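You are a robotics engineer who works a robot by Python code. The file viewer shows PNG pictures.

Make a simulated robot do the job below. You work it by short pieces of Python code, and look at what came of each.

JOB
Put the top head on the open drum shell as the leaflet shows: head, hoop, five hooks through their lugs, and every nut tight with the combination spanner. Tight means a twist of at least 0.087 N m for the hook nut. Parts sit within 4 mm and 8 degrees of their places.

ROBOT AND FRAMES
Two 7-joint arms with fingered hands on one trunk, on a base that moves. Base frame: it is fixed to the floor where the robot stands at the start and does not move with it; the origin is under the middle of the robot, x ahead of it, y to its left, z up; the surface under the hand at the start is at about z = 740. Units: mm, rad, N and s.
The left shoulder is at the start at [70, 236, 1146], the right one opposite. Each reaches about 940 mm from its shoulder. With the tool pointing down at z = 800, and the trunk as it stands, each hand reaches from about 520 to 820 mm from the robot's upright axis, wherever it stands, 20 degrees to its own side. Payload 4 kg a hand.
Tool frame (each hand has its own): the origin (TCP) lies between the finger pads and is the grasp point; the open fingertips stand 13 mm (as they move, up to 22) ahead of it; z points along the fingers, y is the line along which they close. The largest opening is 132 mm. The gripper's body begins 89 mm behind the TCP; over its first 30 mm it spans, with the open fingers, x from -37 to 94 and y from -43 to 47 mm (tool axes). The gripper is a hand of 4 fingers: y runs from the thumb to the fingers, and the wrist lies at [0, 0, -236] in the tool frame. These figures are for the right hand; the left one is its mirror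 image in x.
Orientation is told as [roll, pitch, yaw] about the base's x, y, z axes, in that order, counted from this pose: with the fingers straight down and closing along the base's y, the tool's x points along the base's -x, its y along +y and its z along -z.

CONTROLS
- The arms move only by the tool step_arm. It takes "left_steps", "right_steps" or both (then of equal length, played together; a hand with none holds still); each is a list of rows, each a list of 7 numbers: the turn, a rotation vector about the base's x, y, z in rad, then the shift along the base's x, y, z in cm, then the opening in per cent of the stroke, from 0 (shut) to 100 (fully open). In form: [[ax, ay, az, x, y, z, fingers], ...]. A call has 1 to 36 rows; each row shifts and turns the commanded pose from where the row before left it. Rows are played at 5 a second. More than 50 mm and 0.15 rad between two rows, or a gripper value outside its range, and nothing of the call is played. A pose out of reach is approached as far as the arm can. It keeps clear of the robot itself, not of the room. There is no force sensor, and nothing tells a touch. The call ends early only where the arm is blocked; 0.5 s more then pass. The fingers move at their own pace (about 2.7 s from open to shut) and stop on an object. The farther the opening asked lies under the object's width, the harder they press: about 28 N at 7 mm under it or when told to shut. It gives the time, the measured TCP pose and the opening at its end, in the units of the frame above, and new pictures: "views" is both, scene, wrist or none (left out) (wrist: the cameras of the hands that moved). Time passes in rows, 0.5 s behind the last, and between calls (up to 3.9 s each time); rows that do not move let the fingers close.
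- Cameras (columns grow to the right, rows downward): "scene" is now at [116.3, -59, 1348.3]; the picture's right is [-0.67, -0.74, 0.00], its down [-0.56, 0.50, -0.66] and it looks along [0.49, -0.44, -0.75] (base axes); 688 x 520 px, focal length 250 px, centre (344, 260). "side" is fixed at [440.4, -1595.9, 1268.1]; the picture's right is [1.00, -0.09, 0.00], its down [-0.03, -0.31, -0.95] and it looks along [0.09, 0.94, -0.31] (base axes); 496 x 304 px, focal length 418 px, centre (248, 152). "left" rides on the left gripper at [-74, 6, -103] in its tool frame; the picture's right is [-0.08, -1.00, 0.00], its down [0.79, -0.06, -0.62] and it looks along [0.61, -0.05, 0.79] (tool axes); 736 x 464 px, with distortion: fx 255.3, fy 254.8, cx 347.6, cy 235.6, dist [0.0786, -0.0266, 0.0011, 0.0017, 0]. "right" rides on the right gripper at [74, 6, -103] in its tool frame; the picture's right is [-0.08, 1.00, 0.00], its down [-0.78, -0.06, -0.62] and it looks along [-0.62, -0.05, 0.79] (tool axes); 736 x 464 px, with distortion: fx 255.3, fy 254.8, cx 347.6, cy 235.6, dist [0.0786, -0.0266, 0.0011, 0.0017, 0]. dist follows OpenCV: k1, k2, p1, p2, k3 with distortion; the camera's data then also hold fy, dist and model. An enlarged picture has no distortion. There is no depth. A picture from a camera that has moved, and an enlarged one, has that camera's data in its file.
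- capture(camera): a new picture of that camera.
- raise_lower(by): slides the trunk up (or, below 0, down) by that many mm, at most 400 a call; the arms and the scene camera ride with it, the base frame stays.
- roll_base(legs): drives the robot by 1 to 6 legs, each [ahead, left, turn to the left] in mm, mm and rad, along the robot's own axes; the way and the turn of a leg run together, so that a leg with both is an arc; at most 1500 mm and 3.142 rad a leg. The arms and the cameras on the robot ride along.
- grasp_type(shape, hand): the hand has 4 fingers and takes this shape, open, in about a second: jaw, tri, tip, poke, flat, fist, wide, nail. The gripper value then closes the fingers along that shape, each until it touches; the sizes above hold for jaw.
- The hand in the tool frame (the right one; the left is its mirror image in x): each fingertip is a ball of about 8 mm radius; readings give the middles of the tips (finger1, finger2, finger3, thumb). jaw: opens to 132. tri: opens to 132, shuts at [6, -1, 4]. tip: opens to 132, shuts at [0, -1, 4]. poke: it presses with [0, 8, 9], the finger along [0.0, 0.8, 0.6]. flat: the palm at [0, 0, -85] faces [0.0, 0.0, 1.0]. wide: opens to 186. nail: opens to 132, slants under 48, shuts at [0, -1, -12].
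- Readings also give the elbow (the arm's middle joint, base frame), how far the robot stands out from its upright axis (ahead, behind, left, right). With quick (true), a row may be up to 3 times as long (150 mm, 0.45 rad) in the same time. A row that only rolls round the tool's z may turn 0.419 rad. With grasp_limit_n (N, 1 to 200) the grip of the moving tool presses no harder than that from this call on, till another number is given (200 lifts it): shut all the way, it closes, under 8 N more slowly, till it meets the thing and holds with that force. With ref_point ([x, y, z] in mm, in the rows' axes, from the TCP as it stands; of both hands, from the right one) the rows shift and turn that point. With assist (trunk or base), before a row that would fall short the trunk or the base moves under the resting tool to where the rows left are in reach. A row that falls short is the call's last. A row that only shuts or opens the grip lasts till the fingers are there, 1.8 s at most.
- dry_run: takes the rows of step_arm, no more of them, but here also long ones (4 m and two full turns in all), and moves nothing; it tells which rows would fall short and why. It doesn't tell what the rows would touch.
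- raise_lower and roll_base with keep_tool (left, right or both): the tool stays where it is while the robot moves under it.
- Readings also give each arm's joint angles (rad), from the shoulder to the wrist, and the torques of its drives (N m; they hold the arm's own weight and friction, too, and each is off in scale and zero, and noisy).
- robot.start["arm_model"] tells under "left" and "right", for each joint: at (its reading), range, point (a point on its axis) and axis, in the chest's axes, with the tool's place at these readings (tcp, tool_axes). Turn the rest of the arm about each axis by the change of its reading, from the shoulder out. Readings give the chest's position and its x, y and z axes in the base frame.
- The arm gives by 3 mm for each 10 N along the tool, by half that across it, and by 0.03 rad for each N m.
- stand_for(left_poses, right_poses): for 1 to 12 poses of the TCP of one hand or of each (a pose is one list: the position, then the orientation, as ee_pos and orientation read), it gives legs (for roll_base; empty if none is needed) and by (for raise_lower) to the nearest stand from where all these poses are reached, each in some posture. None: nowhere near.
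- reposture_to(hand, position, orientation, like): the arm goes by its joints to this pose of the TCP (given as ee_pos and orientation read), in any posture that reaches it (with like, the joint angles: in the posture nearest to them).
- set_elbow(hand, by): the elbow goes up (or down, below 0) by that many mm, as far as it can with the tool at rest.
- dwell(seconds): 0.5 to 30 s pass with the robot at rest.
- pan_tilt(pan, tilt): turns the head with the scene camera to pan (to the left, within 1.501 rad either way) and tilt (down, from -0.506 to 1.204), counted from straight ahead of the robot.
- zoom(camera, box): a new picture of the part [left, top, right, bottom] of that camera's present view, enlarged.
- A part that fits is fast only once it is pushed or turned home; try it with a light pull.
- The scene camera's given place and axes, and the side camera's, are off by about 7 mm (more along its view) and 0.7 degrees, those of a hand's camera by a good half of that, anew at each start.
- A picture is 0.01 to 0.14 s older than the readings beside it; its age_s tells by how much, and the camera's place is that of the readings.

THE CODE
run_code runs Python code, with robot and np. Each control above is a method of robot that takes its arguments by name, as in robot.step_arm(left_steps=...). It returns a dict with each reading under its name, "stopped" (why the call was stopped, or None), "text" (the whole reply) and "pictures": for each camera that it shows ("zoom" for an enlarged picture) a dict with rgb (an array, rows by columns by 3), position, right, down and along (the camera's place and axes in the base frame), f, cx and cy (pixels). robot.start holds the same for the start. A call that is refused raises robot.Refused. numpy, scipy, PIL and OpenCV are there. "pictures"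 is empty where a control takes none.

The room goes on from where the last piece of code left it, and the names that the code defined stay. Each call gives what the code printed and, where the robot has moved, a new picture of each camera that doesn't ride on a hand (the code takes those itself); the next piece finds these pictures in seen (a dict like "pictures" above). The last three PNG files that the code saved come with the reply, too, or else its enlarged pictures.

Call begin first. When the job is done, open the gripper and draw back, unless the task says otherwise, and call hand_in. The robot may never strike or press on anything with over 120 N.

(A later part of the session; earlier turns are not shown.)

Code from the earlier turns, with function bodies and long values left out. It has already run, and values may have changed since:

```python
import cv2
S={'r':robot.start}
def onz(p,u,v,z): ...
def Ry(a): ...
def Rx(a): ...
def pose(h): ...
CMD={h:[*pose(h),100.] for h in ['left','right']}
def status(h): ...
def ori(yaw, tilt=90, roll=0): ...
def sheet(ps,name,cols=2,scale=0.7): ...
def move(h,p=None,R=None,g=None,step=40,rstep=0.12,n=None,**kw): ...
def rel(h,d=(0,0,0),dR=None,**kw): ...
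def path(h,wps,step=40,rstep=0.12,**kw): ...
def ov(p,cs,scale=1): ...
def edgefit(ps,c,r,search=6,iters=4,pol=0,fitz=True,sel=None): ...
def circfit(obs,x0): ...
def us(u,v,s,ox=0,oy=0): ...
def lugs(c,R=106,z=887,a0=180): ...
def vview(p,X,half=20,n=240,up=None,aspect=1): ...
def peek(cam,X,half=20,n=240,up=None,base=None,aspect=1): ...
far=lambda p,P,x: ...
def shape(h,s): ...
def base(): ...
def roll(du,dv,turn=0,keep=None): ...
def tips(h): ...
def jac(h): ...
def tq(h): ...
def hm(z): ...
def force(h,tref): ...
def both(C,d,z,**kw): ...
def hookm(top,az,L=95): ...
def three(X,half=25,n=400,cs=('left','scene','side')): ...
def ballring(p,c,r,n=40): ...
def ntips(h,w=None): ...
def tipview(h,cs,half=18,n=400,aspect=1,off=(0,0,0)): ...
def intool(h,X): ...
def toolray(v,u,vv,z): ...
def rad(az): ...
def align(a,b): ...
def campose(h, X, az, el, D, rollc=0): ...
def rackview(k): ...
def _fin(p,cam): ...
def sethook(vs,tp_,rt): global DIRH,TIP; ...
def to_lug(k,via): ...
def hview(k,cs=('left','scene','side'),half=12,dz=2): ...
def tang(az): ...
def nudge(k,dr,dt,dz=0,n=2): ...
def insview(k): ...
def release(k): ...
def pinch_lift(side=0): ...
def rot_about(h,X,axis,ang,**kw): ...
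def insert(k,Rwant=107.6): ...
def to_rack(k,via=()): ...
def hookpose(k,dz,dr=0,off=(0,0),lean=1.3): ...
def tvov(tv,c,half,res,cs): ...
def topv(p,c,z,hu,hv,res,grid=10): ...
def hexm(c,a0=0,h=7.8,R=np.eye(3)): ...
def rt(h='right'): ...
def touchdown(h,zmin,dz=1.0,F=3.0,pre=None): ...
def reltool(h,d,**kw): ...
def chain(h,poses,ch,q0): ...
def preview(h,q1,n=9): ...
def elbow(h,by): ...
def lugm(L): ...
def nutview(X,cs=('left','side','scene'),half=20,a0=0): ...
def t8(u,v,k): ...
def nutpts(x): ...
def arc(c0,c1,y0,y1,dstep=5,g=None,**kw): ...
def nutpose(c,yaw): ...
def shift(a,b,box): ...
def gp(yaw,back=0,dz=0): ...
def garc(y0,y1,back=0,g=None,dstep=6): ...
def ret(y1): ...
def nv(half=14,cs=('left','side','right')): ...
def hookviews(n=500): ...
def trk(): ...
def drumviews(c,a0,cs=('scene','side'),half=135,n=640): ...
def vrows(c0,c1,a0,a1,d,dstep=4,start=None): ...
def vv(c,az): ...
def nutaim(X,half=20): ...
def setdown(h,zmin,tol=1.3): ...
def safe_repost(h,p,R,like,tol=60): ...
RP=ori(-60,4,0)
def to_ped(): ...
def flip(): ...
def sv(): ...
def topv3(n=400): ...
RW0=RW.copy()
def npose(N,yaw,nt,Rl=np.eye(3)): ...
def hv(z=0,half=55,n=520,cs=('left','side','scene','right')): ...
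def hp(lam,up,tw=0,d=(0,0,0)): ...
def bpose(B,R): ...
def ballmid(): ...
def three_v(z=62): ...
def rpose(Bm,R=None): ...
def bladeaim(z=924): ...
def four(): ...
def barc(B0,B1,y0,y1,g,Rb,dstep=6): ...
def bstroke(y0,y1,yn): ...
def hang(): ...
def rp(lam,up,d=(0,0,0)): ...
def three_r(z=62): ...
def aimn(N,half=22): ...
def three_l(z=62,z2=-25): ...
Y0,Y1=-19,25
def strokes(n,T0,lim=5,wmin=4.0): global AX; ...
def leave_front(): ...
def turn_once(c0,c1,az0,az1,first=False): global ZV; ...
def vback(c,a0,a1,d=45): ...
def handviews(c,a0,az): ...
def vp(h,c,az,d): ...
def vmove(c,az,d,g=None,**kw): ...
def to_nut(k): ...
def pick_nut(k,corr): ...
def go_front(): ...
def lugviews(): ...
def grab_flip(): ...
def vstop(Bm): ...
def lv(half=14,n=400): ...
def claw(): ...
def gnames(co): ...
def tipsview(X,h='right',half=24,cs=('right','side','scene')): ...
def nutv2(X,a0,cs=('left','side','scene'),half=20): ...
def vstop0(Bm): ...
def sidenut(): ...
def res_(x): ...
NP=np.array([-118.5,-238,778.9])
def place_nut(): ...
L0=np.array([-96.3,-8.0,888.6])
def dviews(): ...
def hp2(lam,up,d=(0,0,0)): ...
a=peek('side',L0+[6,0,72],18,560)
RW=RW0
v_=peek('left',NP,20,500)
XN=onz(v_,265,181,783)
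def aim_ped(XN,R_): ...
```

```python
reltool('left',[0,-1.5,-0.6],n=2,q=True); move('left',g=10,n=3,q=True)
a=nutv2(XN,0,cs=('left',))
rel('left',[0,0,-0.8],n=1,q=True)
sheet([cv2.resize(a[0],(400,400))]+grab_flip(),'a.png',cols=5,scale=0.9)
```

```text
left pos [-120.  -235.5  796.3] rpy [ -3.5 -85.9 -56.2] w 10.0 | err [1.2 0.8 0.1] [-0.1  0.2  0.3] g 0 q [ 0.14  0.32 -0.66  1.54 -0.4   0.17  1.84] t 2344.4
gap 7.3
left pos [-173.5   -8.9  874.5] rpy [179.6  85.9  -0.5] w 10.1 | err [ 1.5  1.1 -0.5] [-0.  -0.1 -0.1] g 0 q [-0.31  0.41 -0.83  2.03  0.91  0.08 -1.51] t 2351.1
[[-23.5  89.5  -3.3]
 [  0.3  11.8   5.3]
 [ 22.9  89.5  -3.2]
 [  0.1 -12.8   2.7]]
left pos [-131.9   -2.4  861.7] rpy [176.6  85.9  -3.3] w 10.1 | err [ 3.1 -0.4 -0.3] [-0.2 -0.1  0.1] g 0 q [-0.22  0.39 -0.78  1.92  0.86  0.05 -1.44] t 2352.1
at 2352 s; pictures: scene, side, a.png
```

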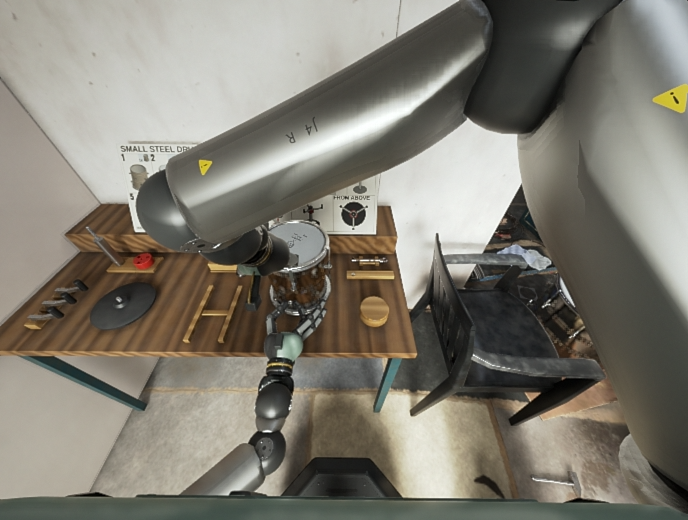

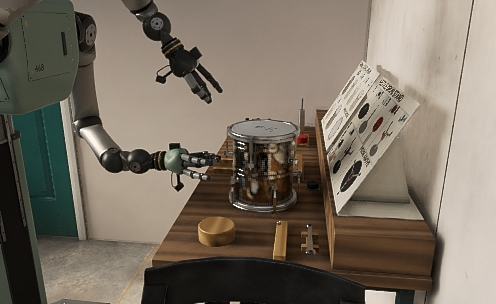

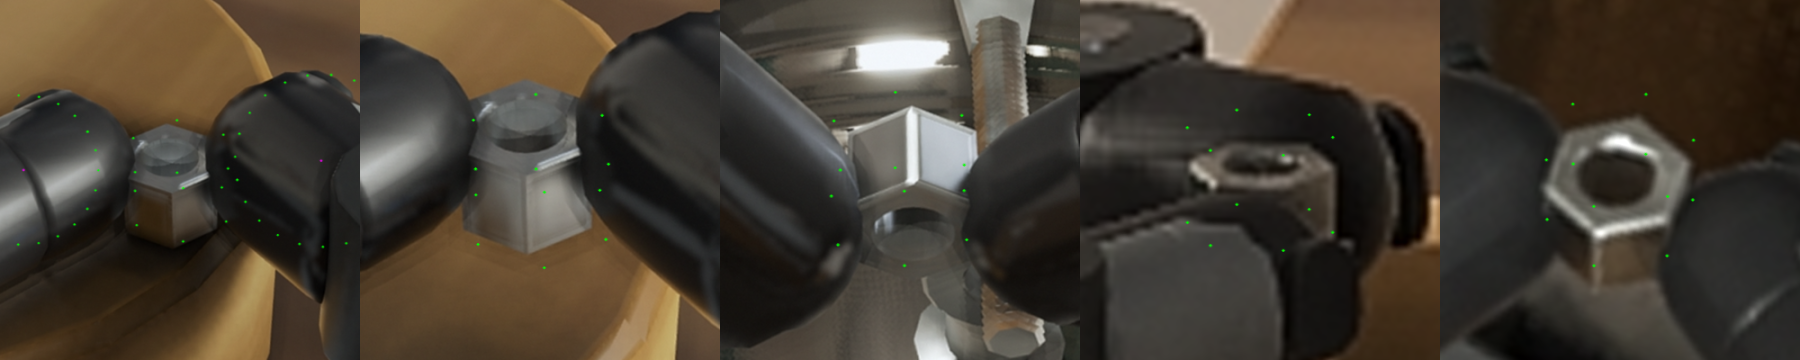

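```python
RB5=ori(4,55,0)
Bm=np.array([-106.5,-9.3,930.])
path('right',[(*rpose(Bm+[-25,-2,30],RB5),0),(*rpose(Bm+[-10,-1,6],RB5),0),(*rpose(Bm+[-3,0,0],RB5),0,3),(*rpose(Bm,RB5),0,2)],step=25,rstep=0.1)
NT=np.array([2.3,-0.7,5.0]); RW=Ry(1.5)@RW0
ROD=np.array([-95.2,-8.2,871.5])
c=np.array([-97.3,-8.2,864.5])
path('left',[(*nutpose(c+[-20,0,-3],-19),0,5),(*nutpose(c+[0,0,-2],-19),0,5),(*nutpose(c,-19),0,2)])
sheet(lv()+[claw()]+bladeaim(930)+[peek('side',L0+[3,0,55],30,400)],'a.png',cols=4,scale=1)
```

```text
right pos [-110.    -7.7  934.1] rpy [  0.1 -34.7   4.2] w 0.0 | err [-0.9  0.8  0.5] [0.  0.3 0.2] g 0 q [ 1.96 -0.26 -2.01  1.63 -1.16 -0.25  1.82] t 2354.6
left pos [-101.4   -5.7  861.6] rpy [179.2  87.7 -20. ] w 10.1 | err [ 1.8  0.8 -0.5] [ 0.   0.2 -0.1] g 0 q [-0.12  0.65 -0.74  1.92  0.53  0.02 -1.15] t 2357.3
nut [-96.5  -6.7 864.1]
at 2357 s; pictures: scene, side, a.png
```

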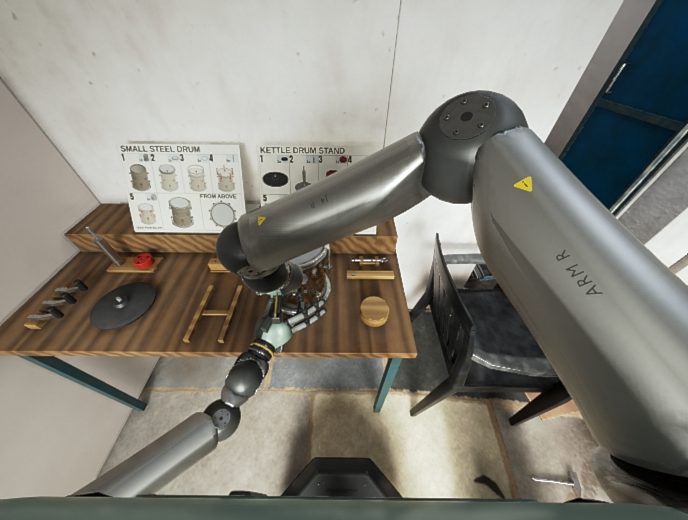

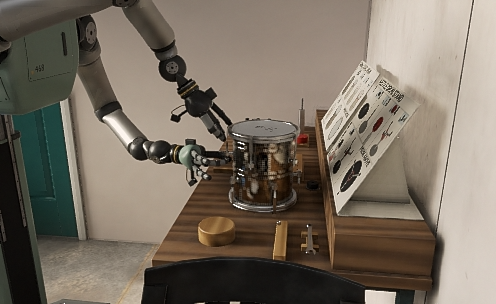

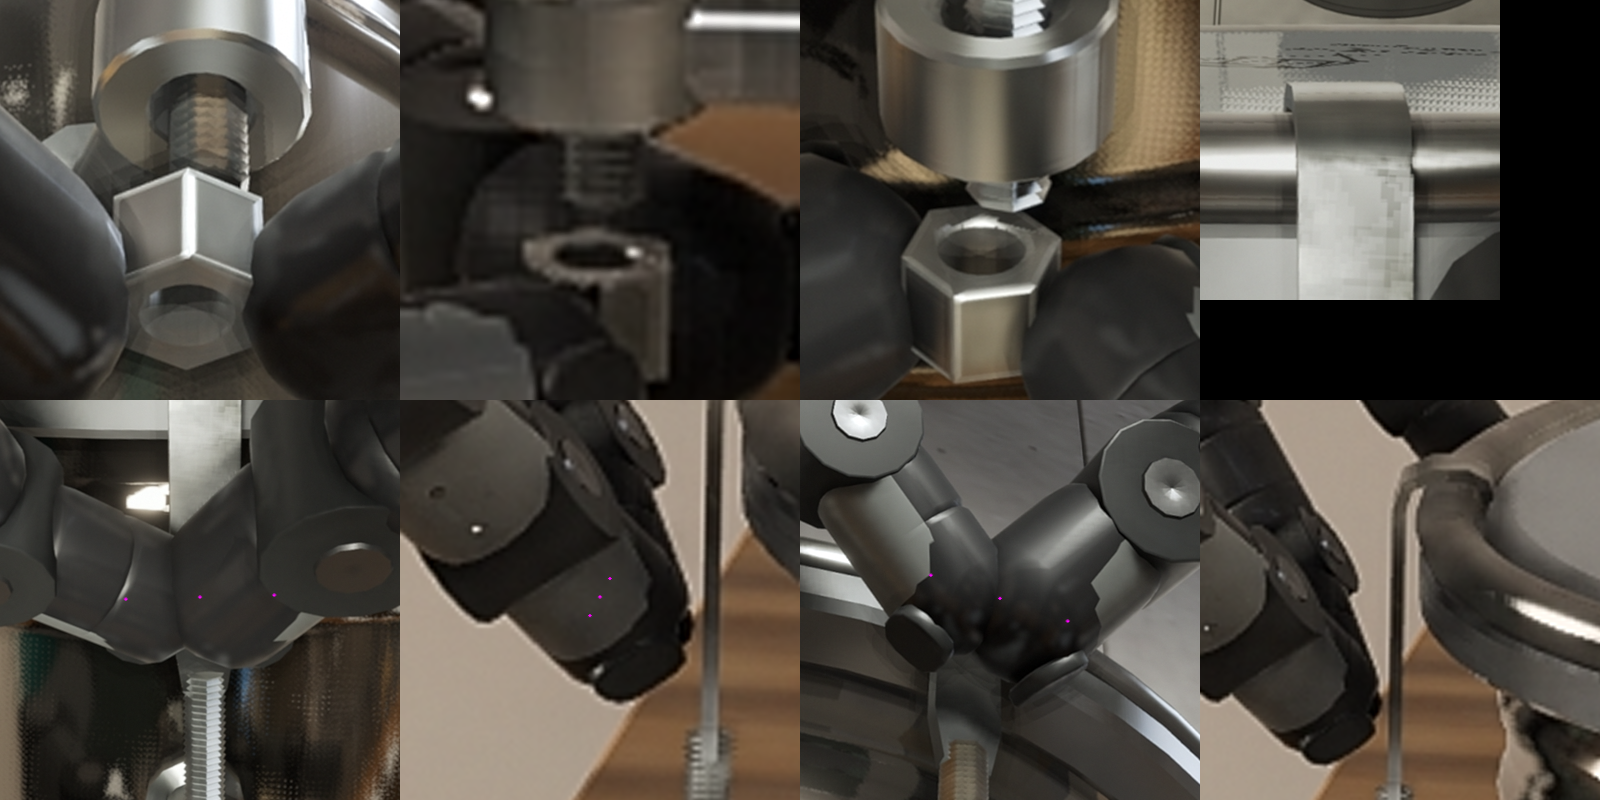

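```python
rel('right',[0.3,-3.4,0],n=2,q=True); rel('right',[4.0,0.3,0],n=4)
c=c+[0.6,-1.8,0.8]; move('left',*nutpose(c,-19),n=2,q=True)
sheet(lv()+[claw()]+bladeaim(930)+[peek('side',L0+[3,0,55],30,400)],'a.png',cols=4,scale=1)
```

```text
right pos [-108.2  -10.8  933.9] rpy [  0.1 -34.6   4.2] w 0.0 | err [-3.4  0.8  0.3] [0.  0.4 0.2] g 0 q [ 1.95 -0.24 -2.02  1.63 -1.15 -0.25  1.81] t 2359.0
nut [-97.4  -8.5 863.9]
at 2360 s; pictures: scene, side, a.png
```

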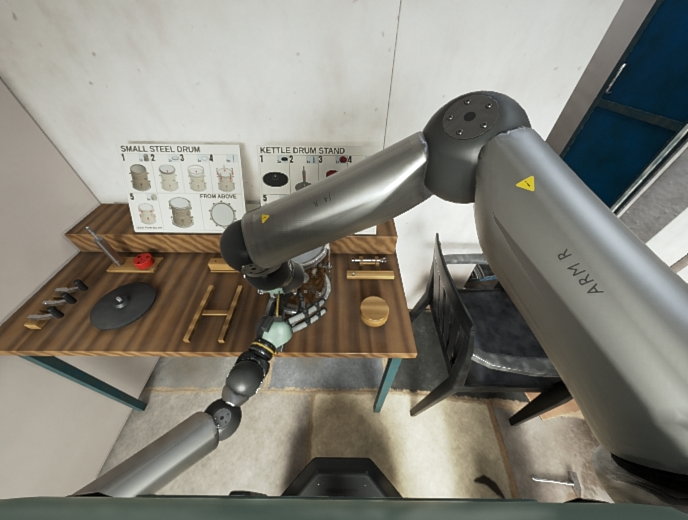

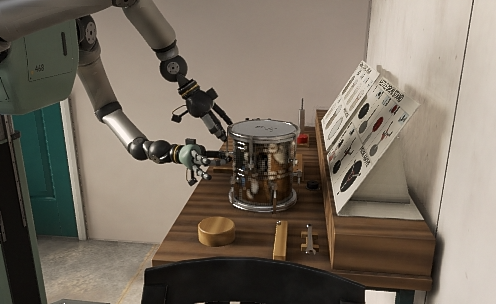

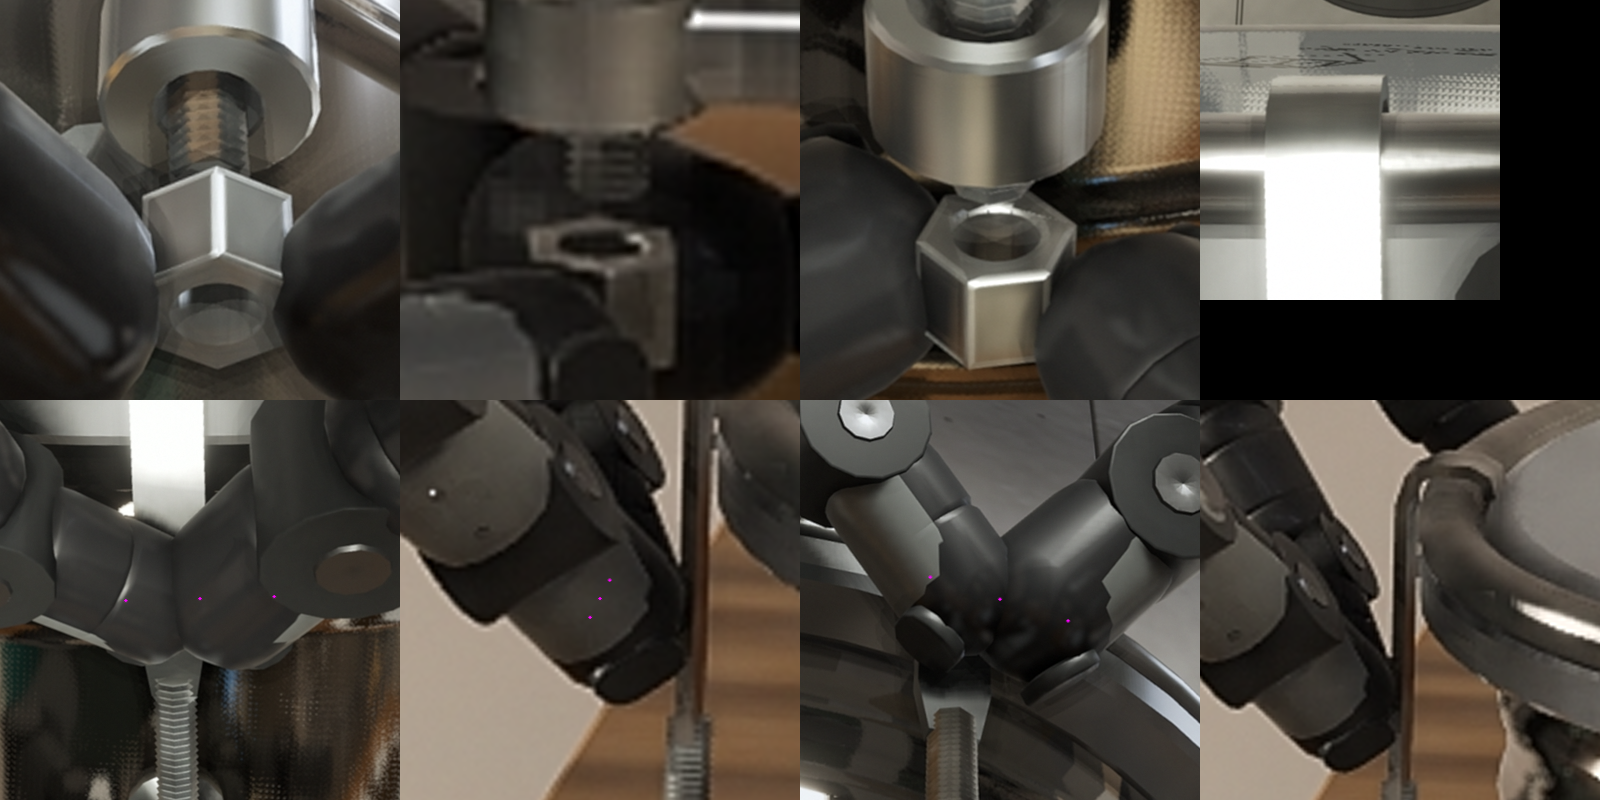

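```python
c=c+[0.5,0.5,0]; move('left',*nutpose(c,-19),n=2,q=True)
c=c+[0,0,3.0]; move('left',*nutpose(c,-19),n=3,q=True)
a=lv()+[claw()]
c=c+[0,0,2.0]; move('left',*nutpose(c,-19),n=3)
sheet(a+lv()+[claw()],'a.png',cols=4,scale=1)
```

```text
nut [-95.   -8.  867.6]
left pos [-101.5   -7.9  867.8] rpy [179.3  87.6 -19.8] w 10.1 | err [ 0.6 -0.1 -0.1] [ 0.   0.1 -0.1] g 0 q [-0.11  0.66 -0.74  1.94  0.53  0.   -1.15] t 2363.0
nut [-96.6  -8.8 870.3]
at 2363 s; pictures: scene, side, a.png
```

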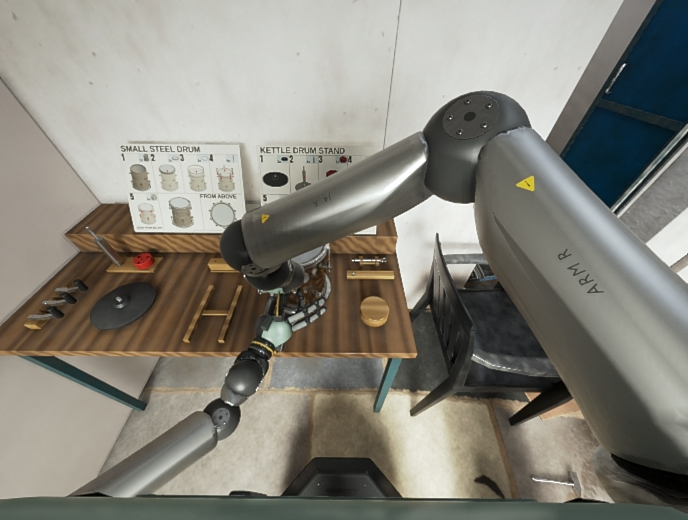

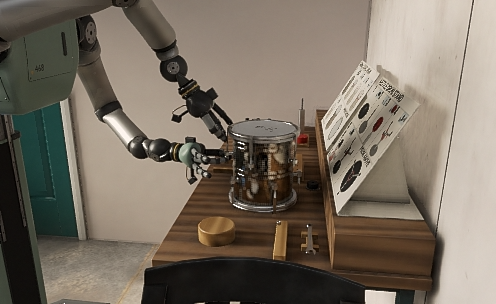

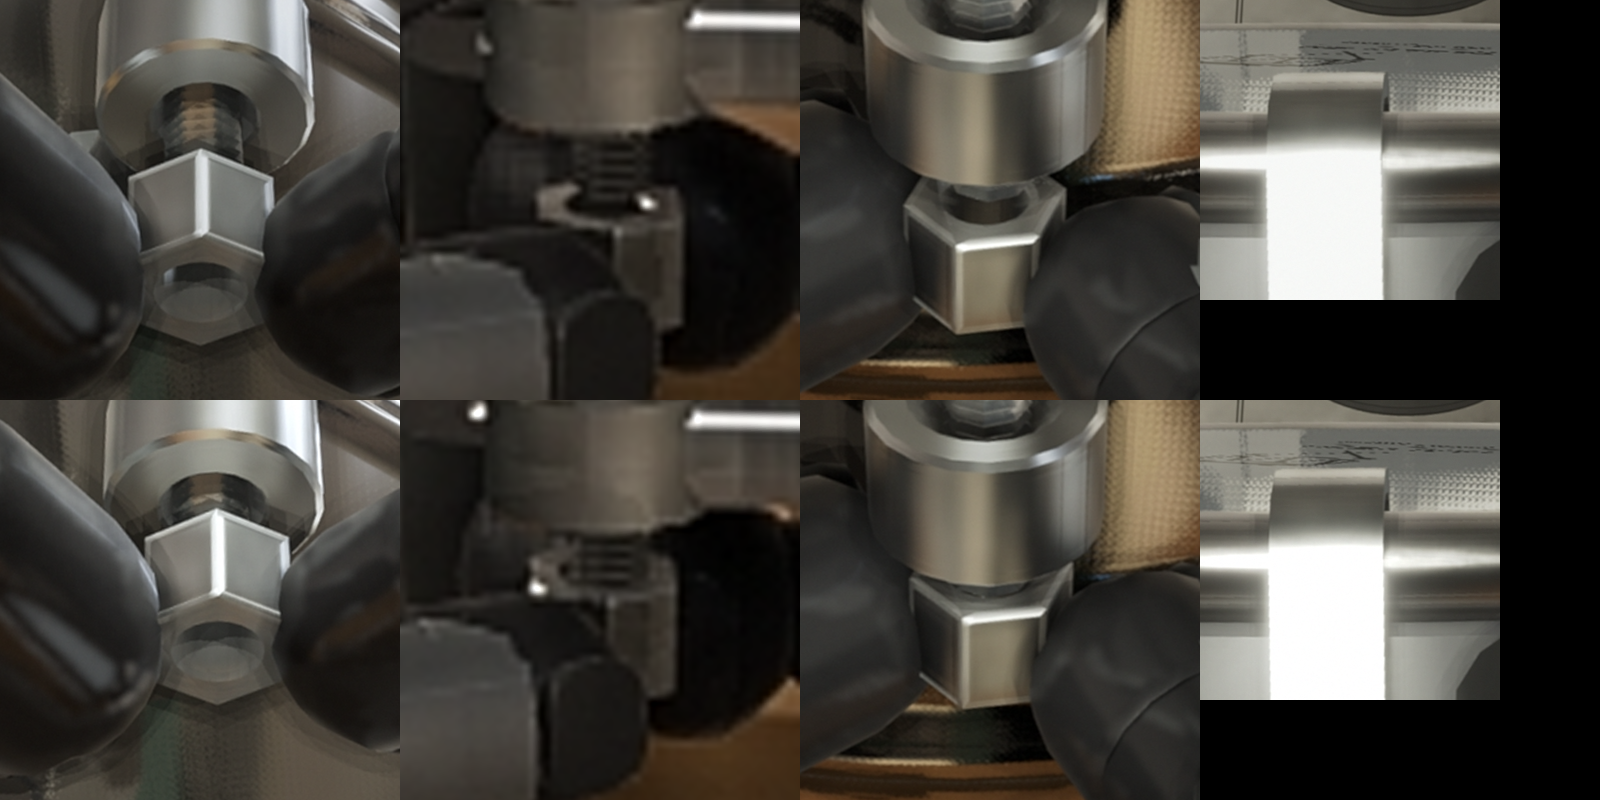

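```python
c=c+[0,0,0.9]; move('left',*nutpose(c,-19),n=2,q=True)
a=lv()+[claw()]
c=c+[0,0,0.8]; move('left',*nutpose(c,-19),n=2)
sheet(a+lv()+[claw()],'a.png',cols=4,scale=1)
```

```text
nut [-96.6  -8.8 870.3]
left pos [-100.7   -7.3  869.3] rpy [179.5  87.5 -19.7] w 10.1 | err [ 1.4  0.5 -0.3] [-0.   0.1 -0.2] g 0 q [-0.11  0.66 -0.74  1.95  0.53  0.   -1.15] t 2364.1
nut [-95.8  -8.2 871.8]
at 2364 s; pictures: scene, side, a.png
```

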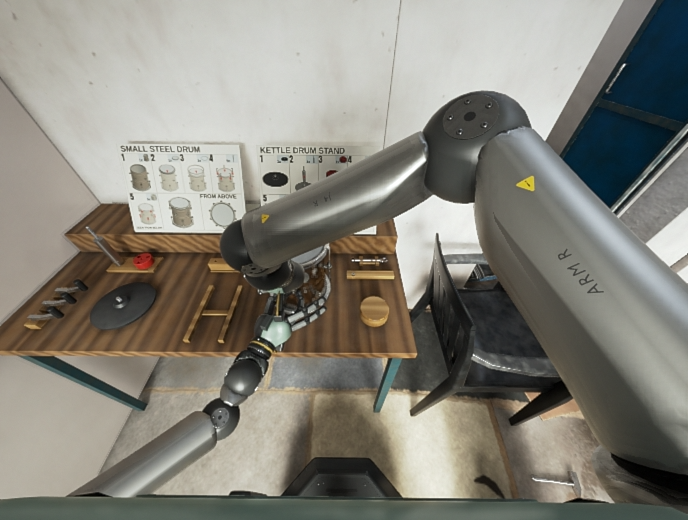

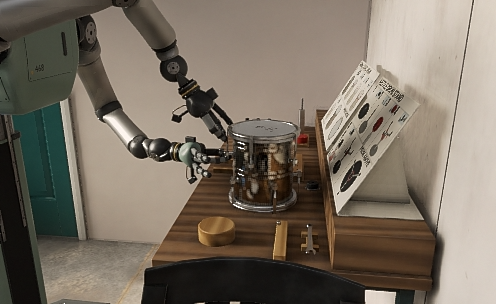

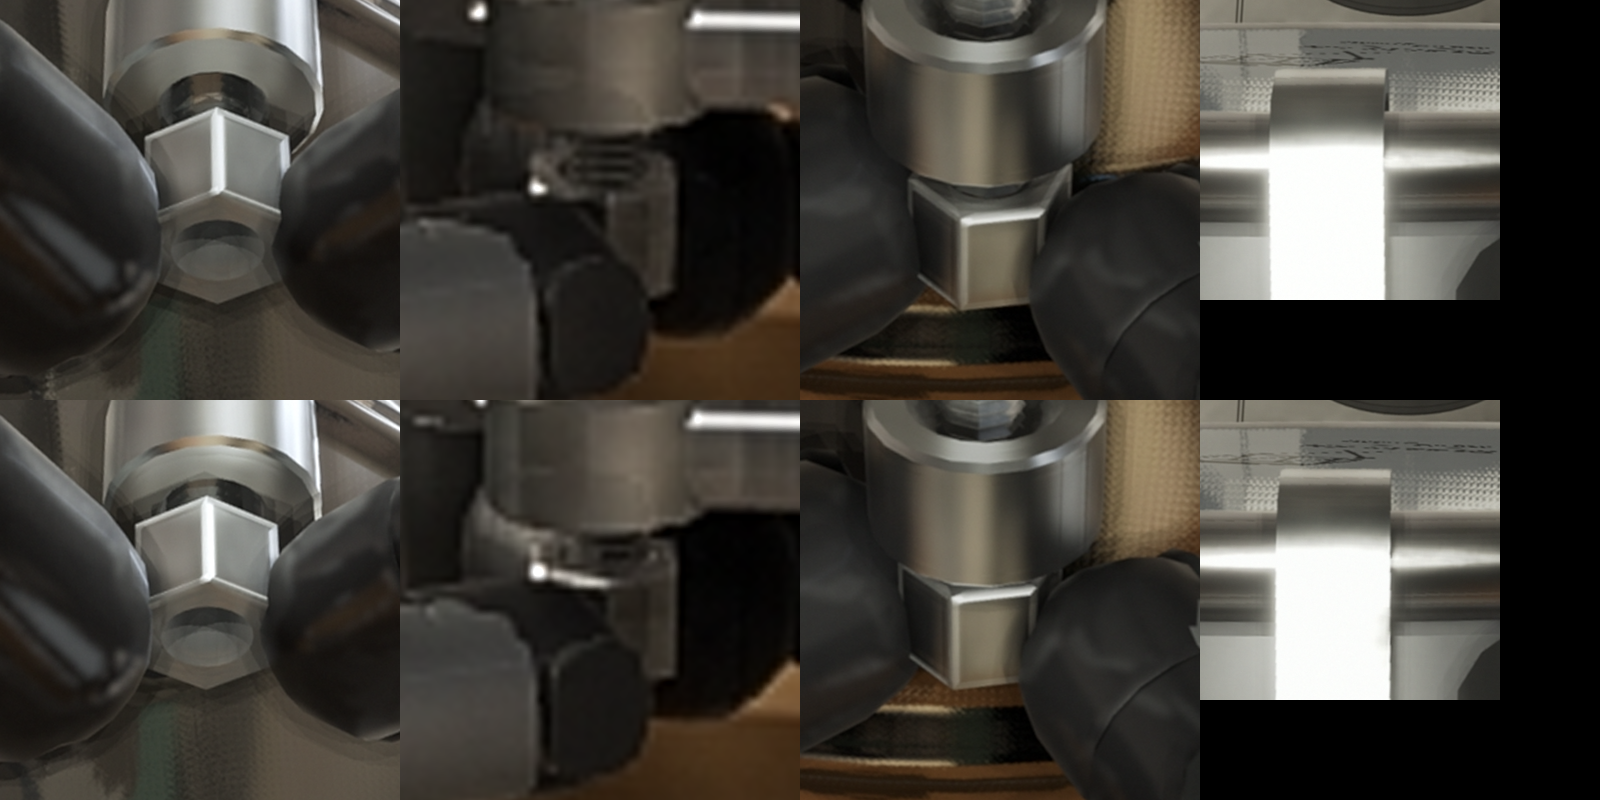

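```python
c=c+[0,0,0.8]; move('left',*nutpose(c,-19),n=2,q=True)
a=lv()+[claw()]
c1=c+[0,0,-0.5]
arc(c,c1,-19,8); c=c1; status('left')
sheet(a+lv()+[claw()],'a.png',cols=4,scale=1)
```

```text
nut [-95.8  -8.3 871.9]
left pos [-101.7   -9.4  869.5] rpy [177.   87.5   4.9] w 10.2 | err [ 0.5  0.4 -0.6] [-0.1  0.  -0.1] g 0 q [-0.13  0.24 -0.79  1.86  0.96 -0.02 -1.55] t 2366.1
nut [-96.9  -8.  872. ]
at 2366 s; pictures: scene, side, a.png
```

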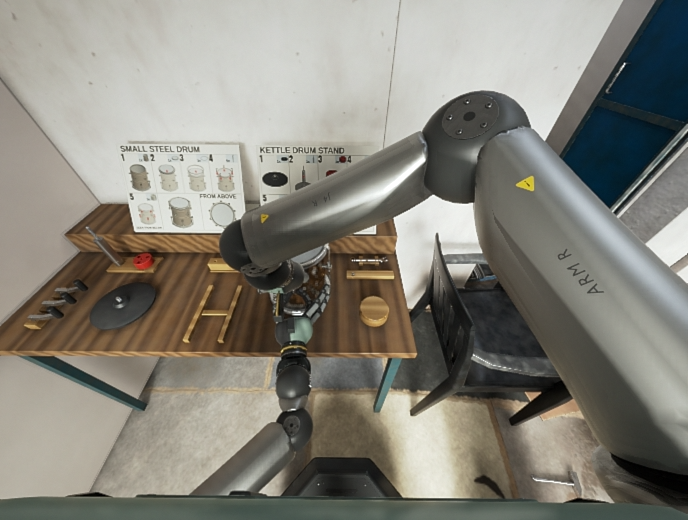

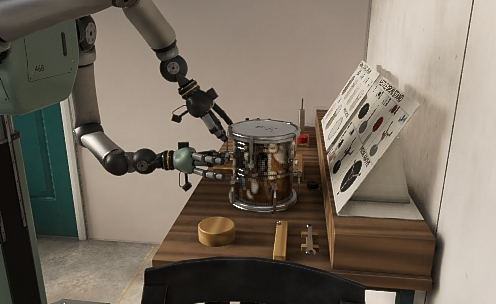

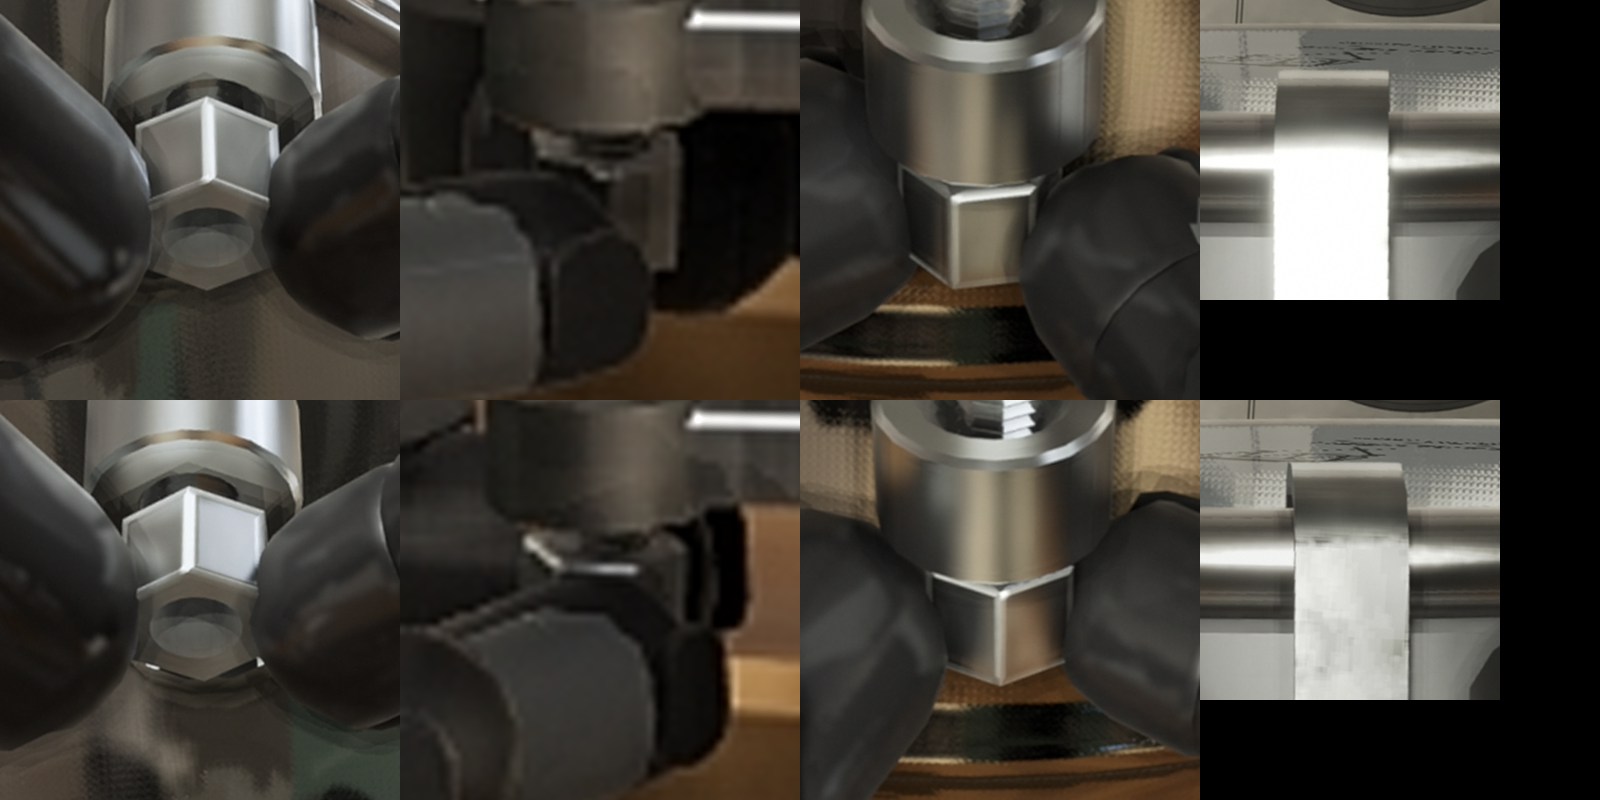

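```python
c1=c+[0,0.3,-0.5]
arc(c,c1,8,34); c=c1; status('left')
a=[sidenut(),claw()]
c=c+[0,0,-0.8]; move('left',*nutpose(c,34),n=2); a+=[sidenut(),claw()]
c=c+[0,0,-0.8]; move('left',*nutpose(c,34),n=2); a+=[sidenut(),claw()]
sheet(a[0::2]+a[1::2],'a.png',cols=3,scale=1)
```

```text
left pos [-100.2  -12.3  870. ] rpy [-179.9   87.2   34.1] w 10.5 | err [ 1.1 -1.3  0.2] [ 0.2 -0.2 -0.1] g 0 q [ 0.04 -0.12 -0.83  1.51  1.42  0.1  -1.63] t 2368.1
left pos [-100.4  -12.3  869.5] rpy [179.8  87.4  33.7] w 10.5 | err [ 0.9 -1.3  0.5] [ 0.  -0.1 -0.1] g 0 q [ 0.03 -0.12 -0.83  1.51  1.42  0.1  -1.63] t 2368.6
left pos [-100.2  -11.4  868.9] rpy [-179.    87.3   34.7] w 9.3 | err [ 1.1 -0.4  0.7] [ 0.1 -0.1 -0.3] g 0 q [ 0.05 -0.11 -0.86  1.49  1.45  0.07 -1.61] t 2369.5
at 2369 s; pictures: scene, side, a.png
```

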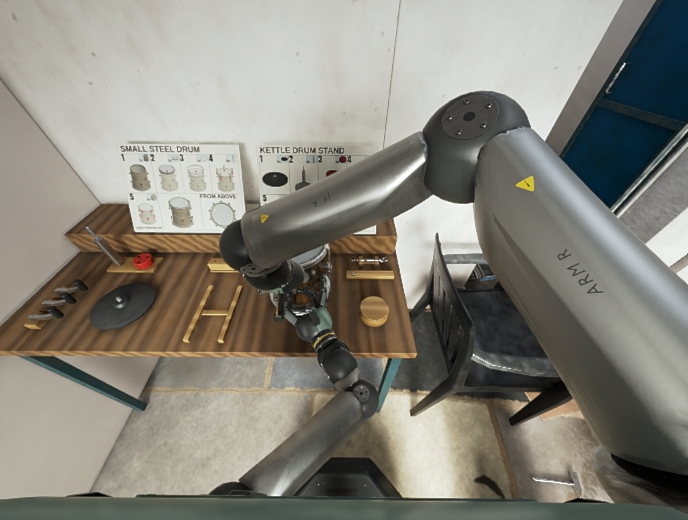

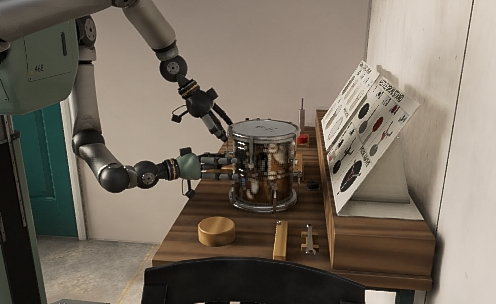

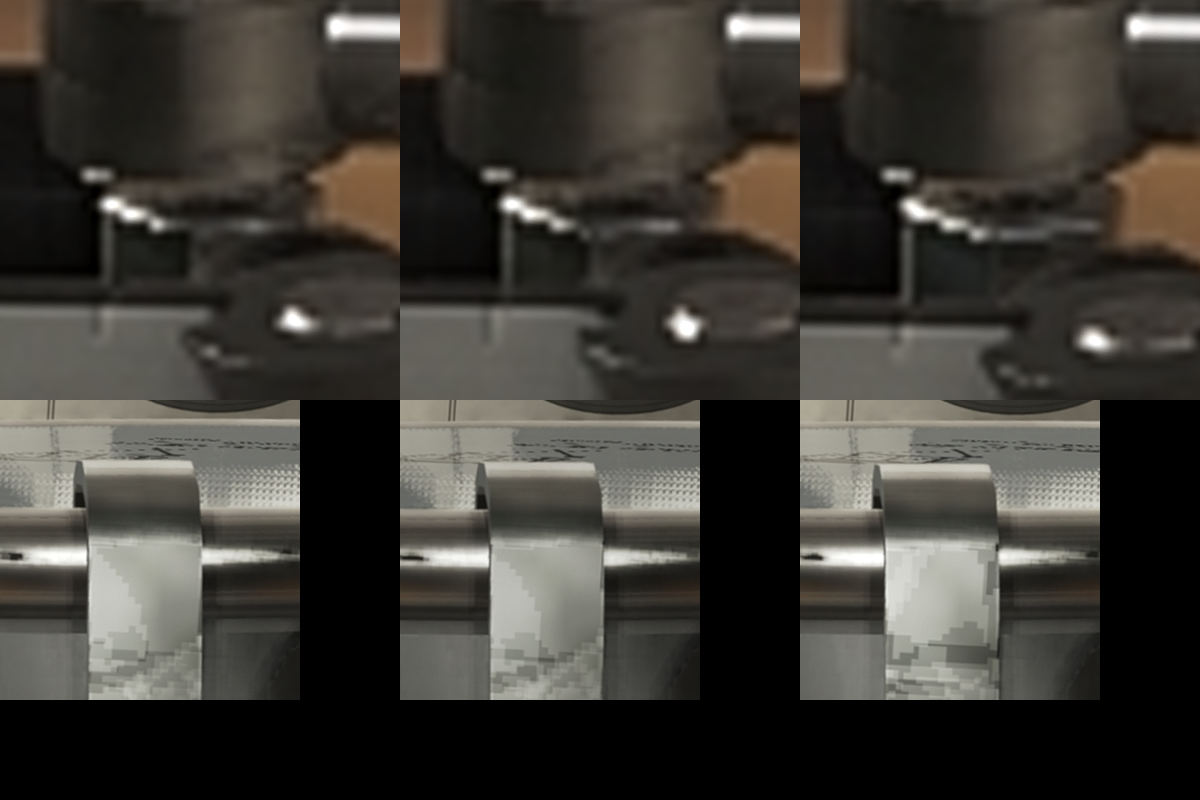

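```python
move('left',g=12,n=4,q=True)
a=four()
RW=Rx(-2)@RW0
AX=np.array([-96.8,-8.2,871.8])
path('left',[(*gp(30,1,-2),12,1),(*gp(25,3,-1),12,1)]+ret(22),q=True); status('left')
sheet(a+nv()+[claw()],'a.png',cols=4,scale=1)
```

```text
left pos [-101.9   -7.7  870.4] rpy [149.1  85.4 -50. ] w 16.1 | err [-0.7  0.4 -1. ] [-0.3  0.2 -0.3] g 12 q [-0.07  0.68 -0.81  1.92  0.6   0.02 -1.09] t 2373.8
at 2374 s; pictures: scene, side, a.png
```

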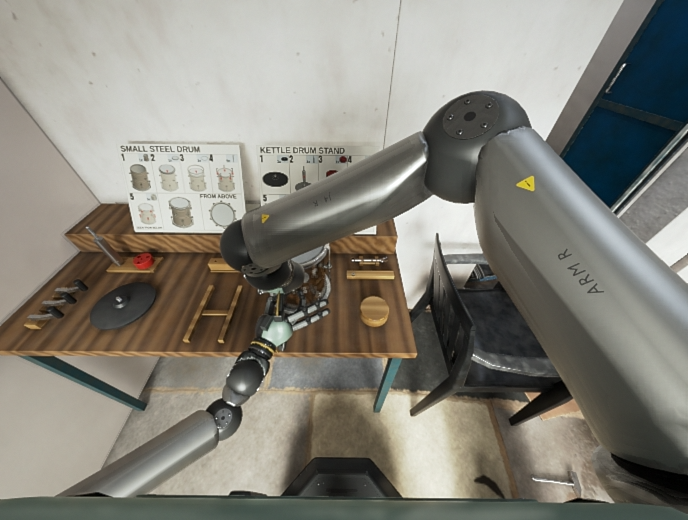

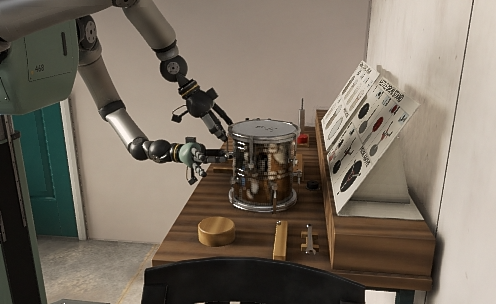

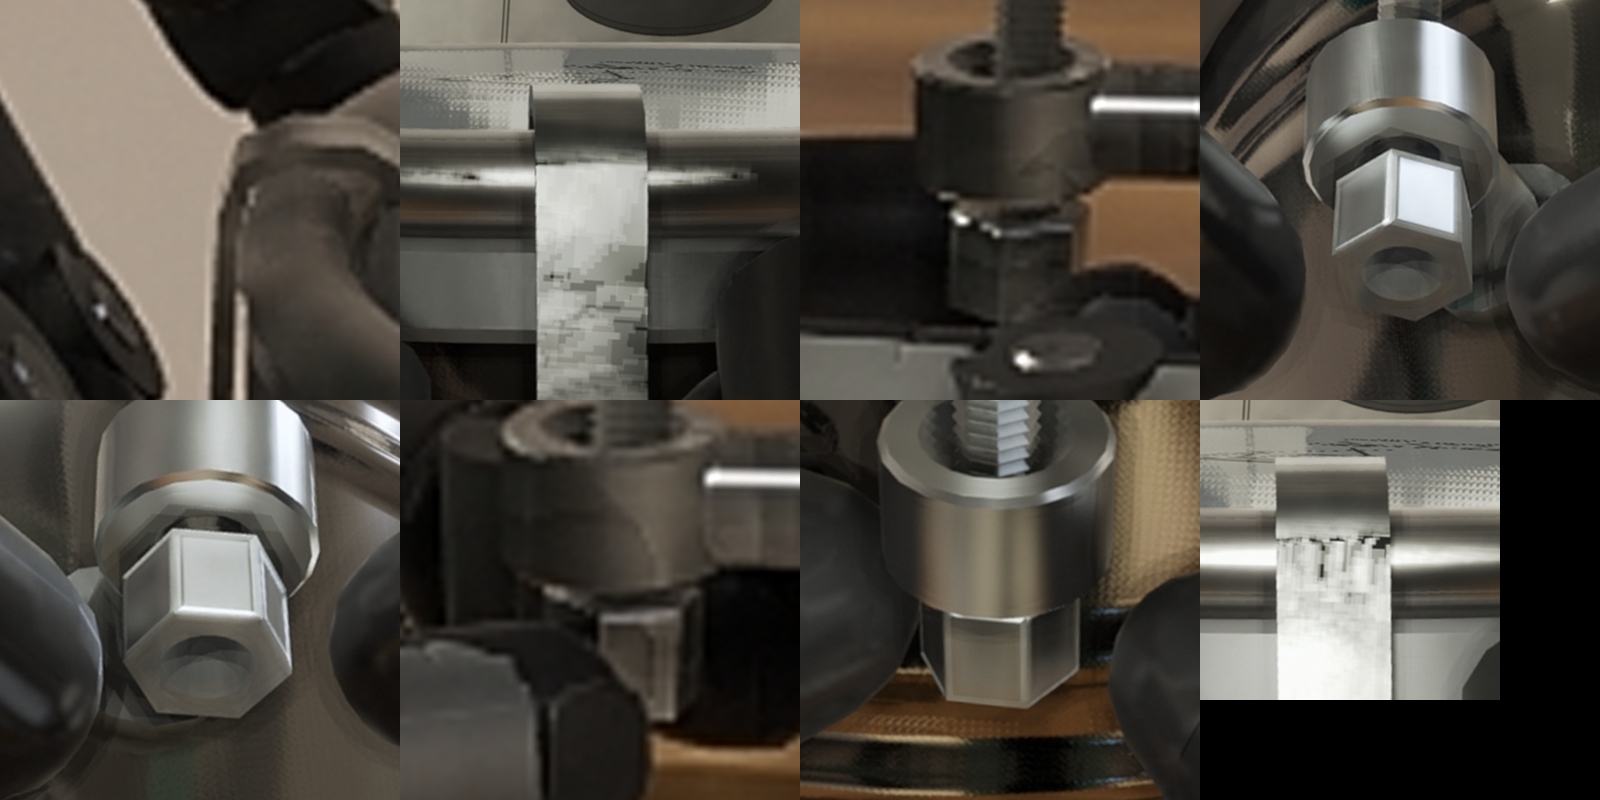

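```python
GO=14
def ret(y1): return [(*gp(y1,4),GO,1)]+garc(y1,Y0,4,GO,dstep=7.5)+[(*gp(Y0,1.5),GO,1),(*gp(Y0),GO,1),(None,None,GO,1)]
def strokes(n,T0,lim=5,wmin=4.0):
    global AX
    T0=np.array(T0,float); out=[]
    for i in range(n):
        e=T0-pose('left')[0]
        AX=AX+np.clip(e*[0.4,0.4,0.6],-1.3,1.3)+[0,0,0.3]
        path('left',[(*gp(Y0),GO,1),(None,None,0,1),(None,None,0,2)]+garc(Y0,Y1,0,0),q=True,check=(i==0),grasp_limit_n=lim); w=S['r']['left_grip_width']; z1=pose('left')[0][2]
        path('left',[(None,None,GO,1),(None,None,GO,1)]+ret(Y1),q=True,check=(i==0)); out.append((w,e,z1))
        if w<wmin: print('narrow'); break
    print('w',[o[0] for o in out],'zend',[round(float(o[2]),1) for o in out],'mean e',np.mean([o[1] for o in out],0).round(1),'AX',AX.round(1))
T0=(-100.8,-7.3,872.2)
strokes(4,T0)
sheet(nv()+[claw()],'a.png',cols=4,scale=1)
```

```text
narrow
w [7.0, 3.8] zend [872.9, 872.8] mean e [ 1.  -0.1  1.4] AX [-96.   -8.2 874.1]
at 2388 s; pictures: scene, side, a.png
```

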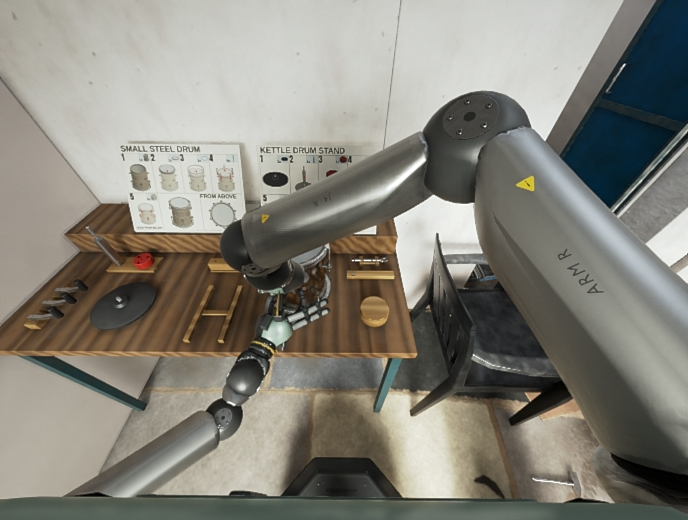

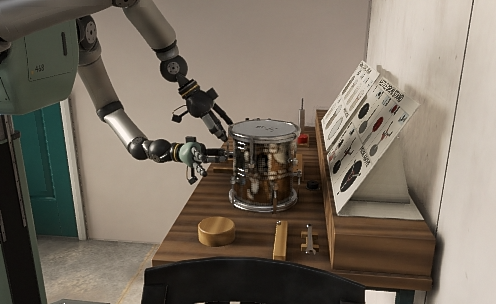

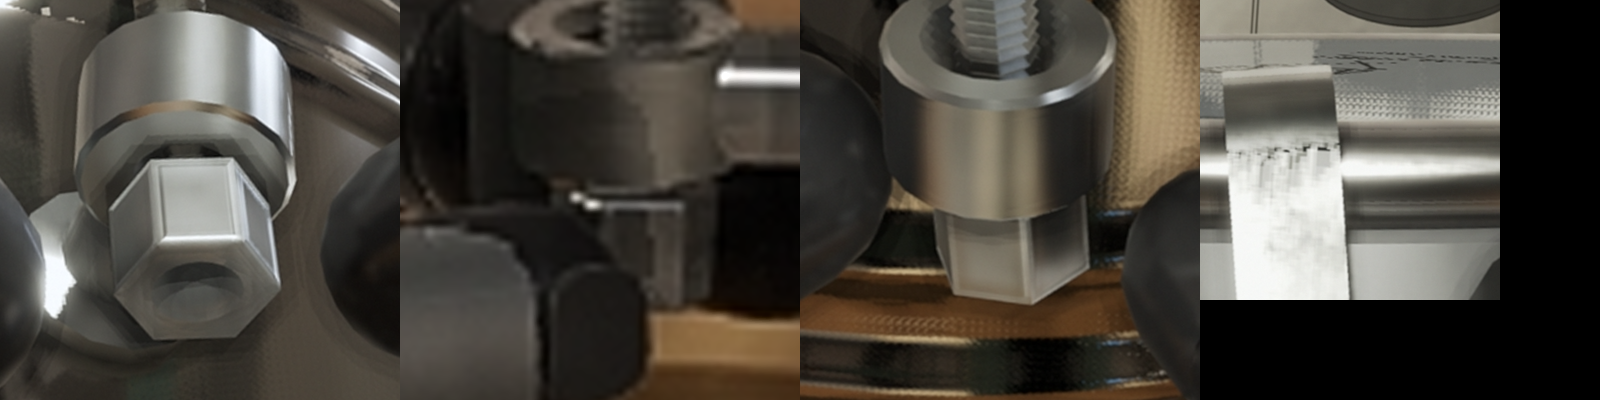

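```python
L0=L0+[0.8,0,0]
status('left')
path('left',[(*gp(Y0),GO,1),(None,None,0,1),(None,None,0,2)],grasp_limit_n=5)
a=nv()+[claw()]
path('left',garc(Y0,Y1,0,0))
b=nv()+[claw()]
sheet(a+b,'a.png',cols=4,scale=1)
```

```text
left pos [-98.9  -6.6 871.8] rpy [150.9  85.7 -47.6] w 18.3 | err [ 1.6  1.5 -1.8] [-0.   0.2  0.4] g 14 q [-0.09  0.66 -0.78  1.93  0.58  0.02 -1.11] t 2387.7
left pos [-98.3  -7.  871.8] rpy [151.   85.6 -47.8] w 7.3 | err [ 2.2  1.1 -1.8] [-0.1  0.2  0.1] g 0 q [-0.09  0.66 -0.78  1.93  0.57  0.02 -1.11] t 2389.8
left pos [-98.9 -10.6 871.9] rpy [156.1  85.6   1.3] w 7.1 | err [ 0.9  0.2 -2.1] [0.2 0.1 0.2] g 0 q [-0.06 -0.04 -0.78  1.65  1.22  0.12 -1.61] t 2391.8
at 2392 s; pictures: scene, side, a.png
```

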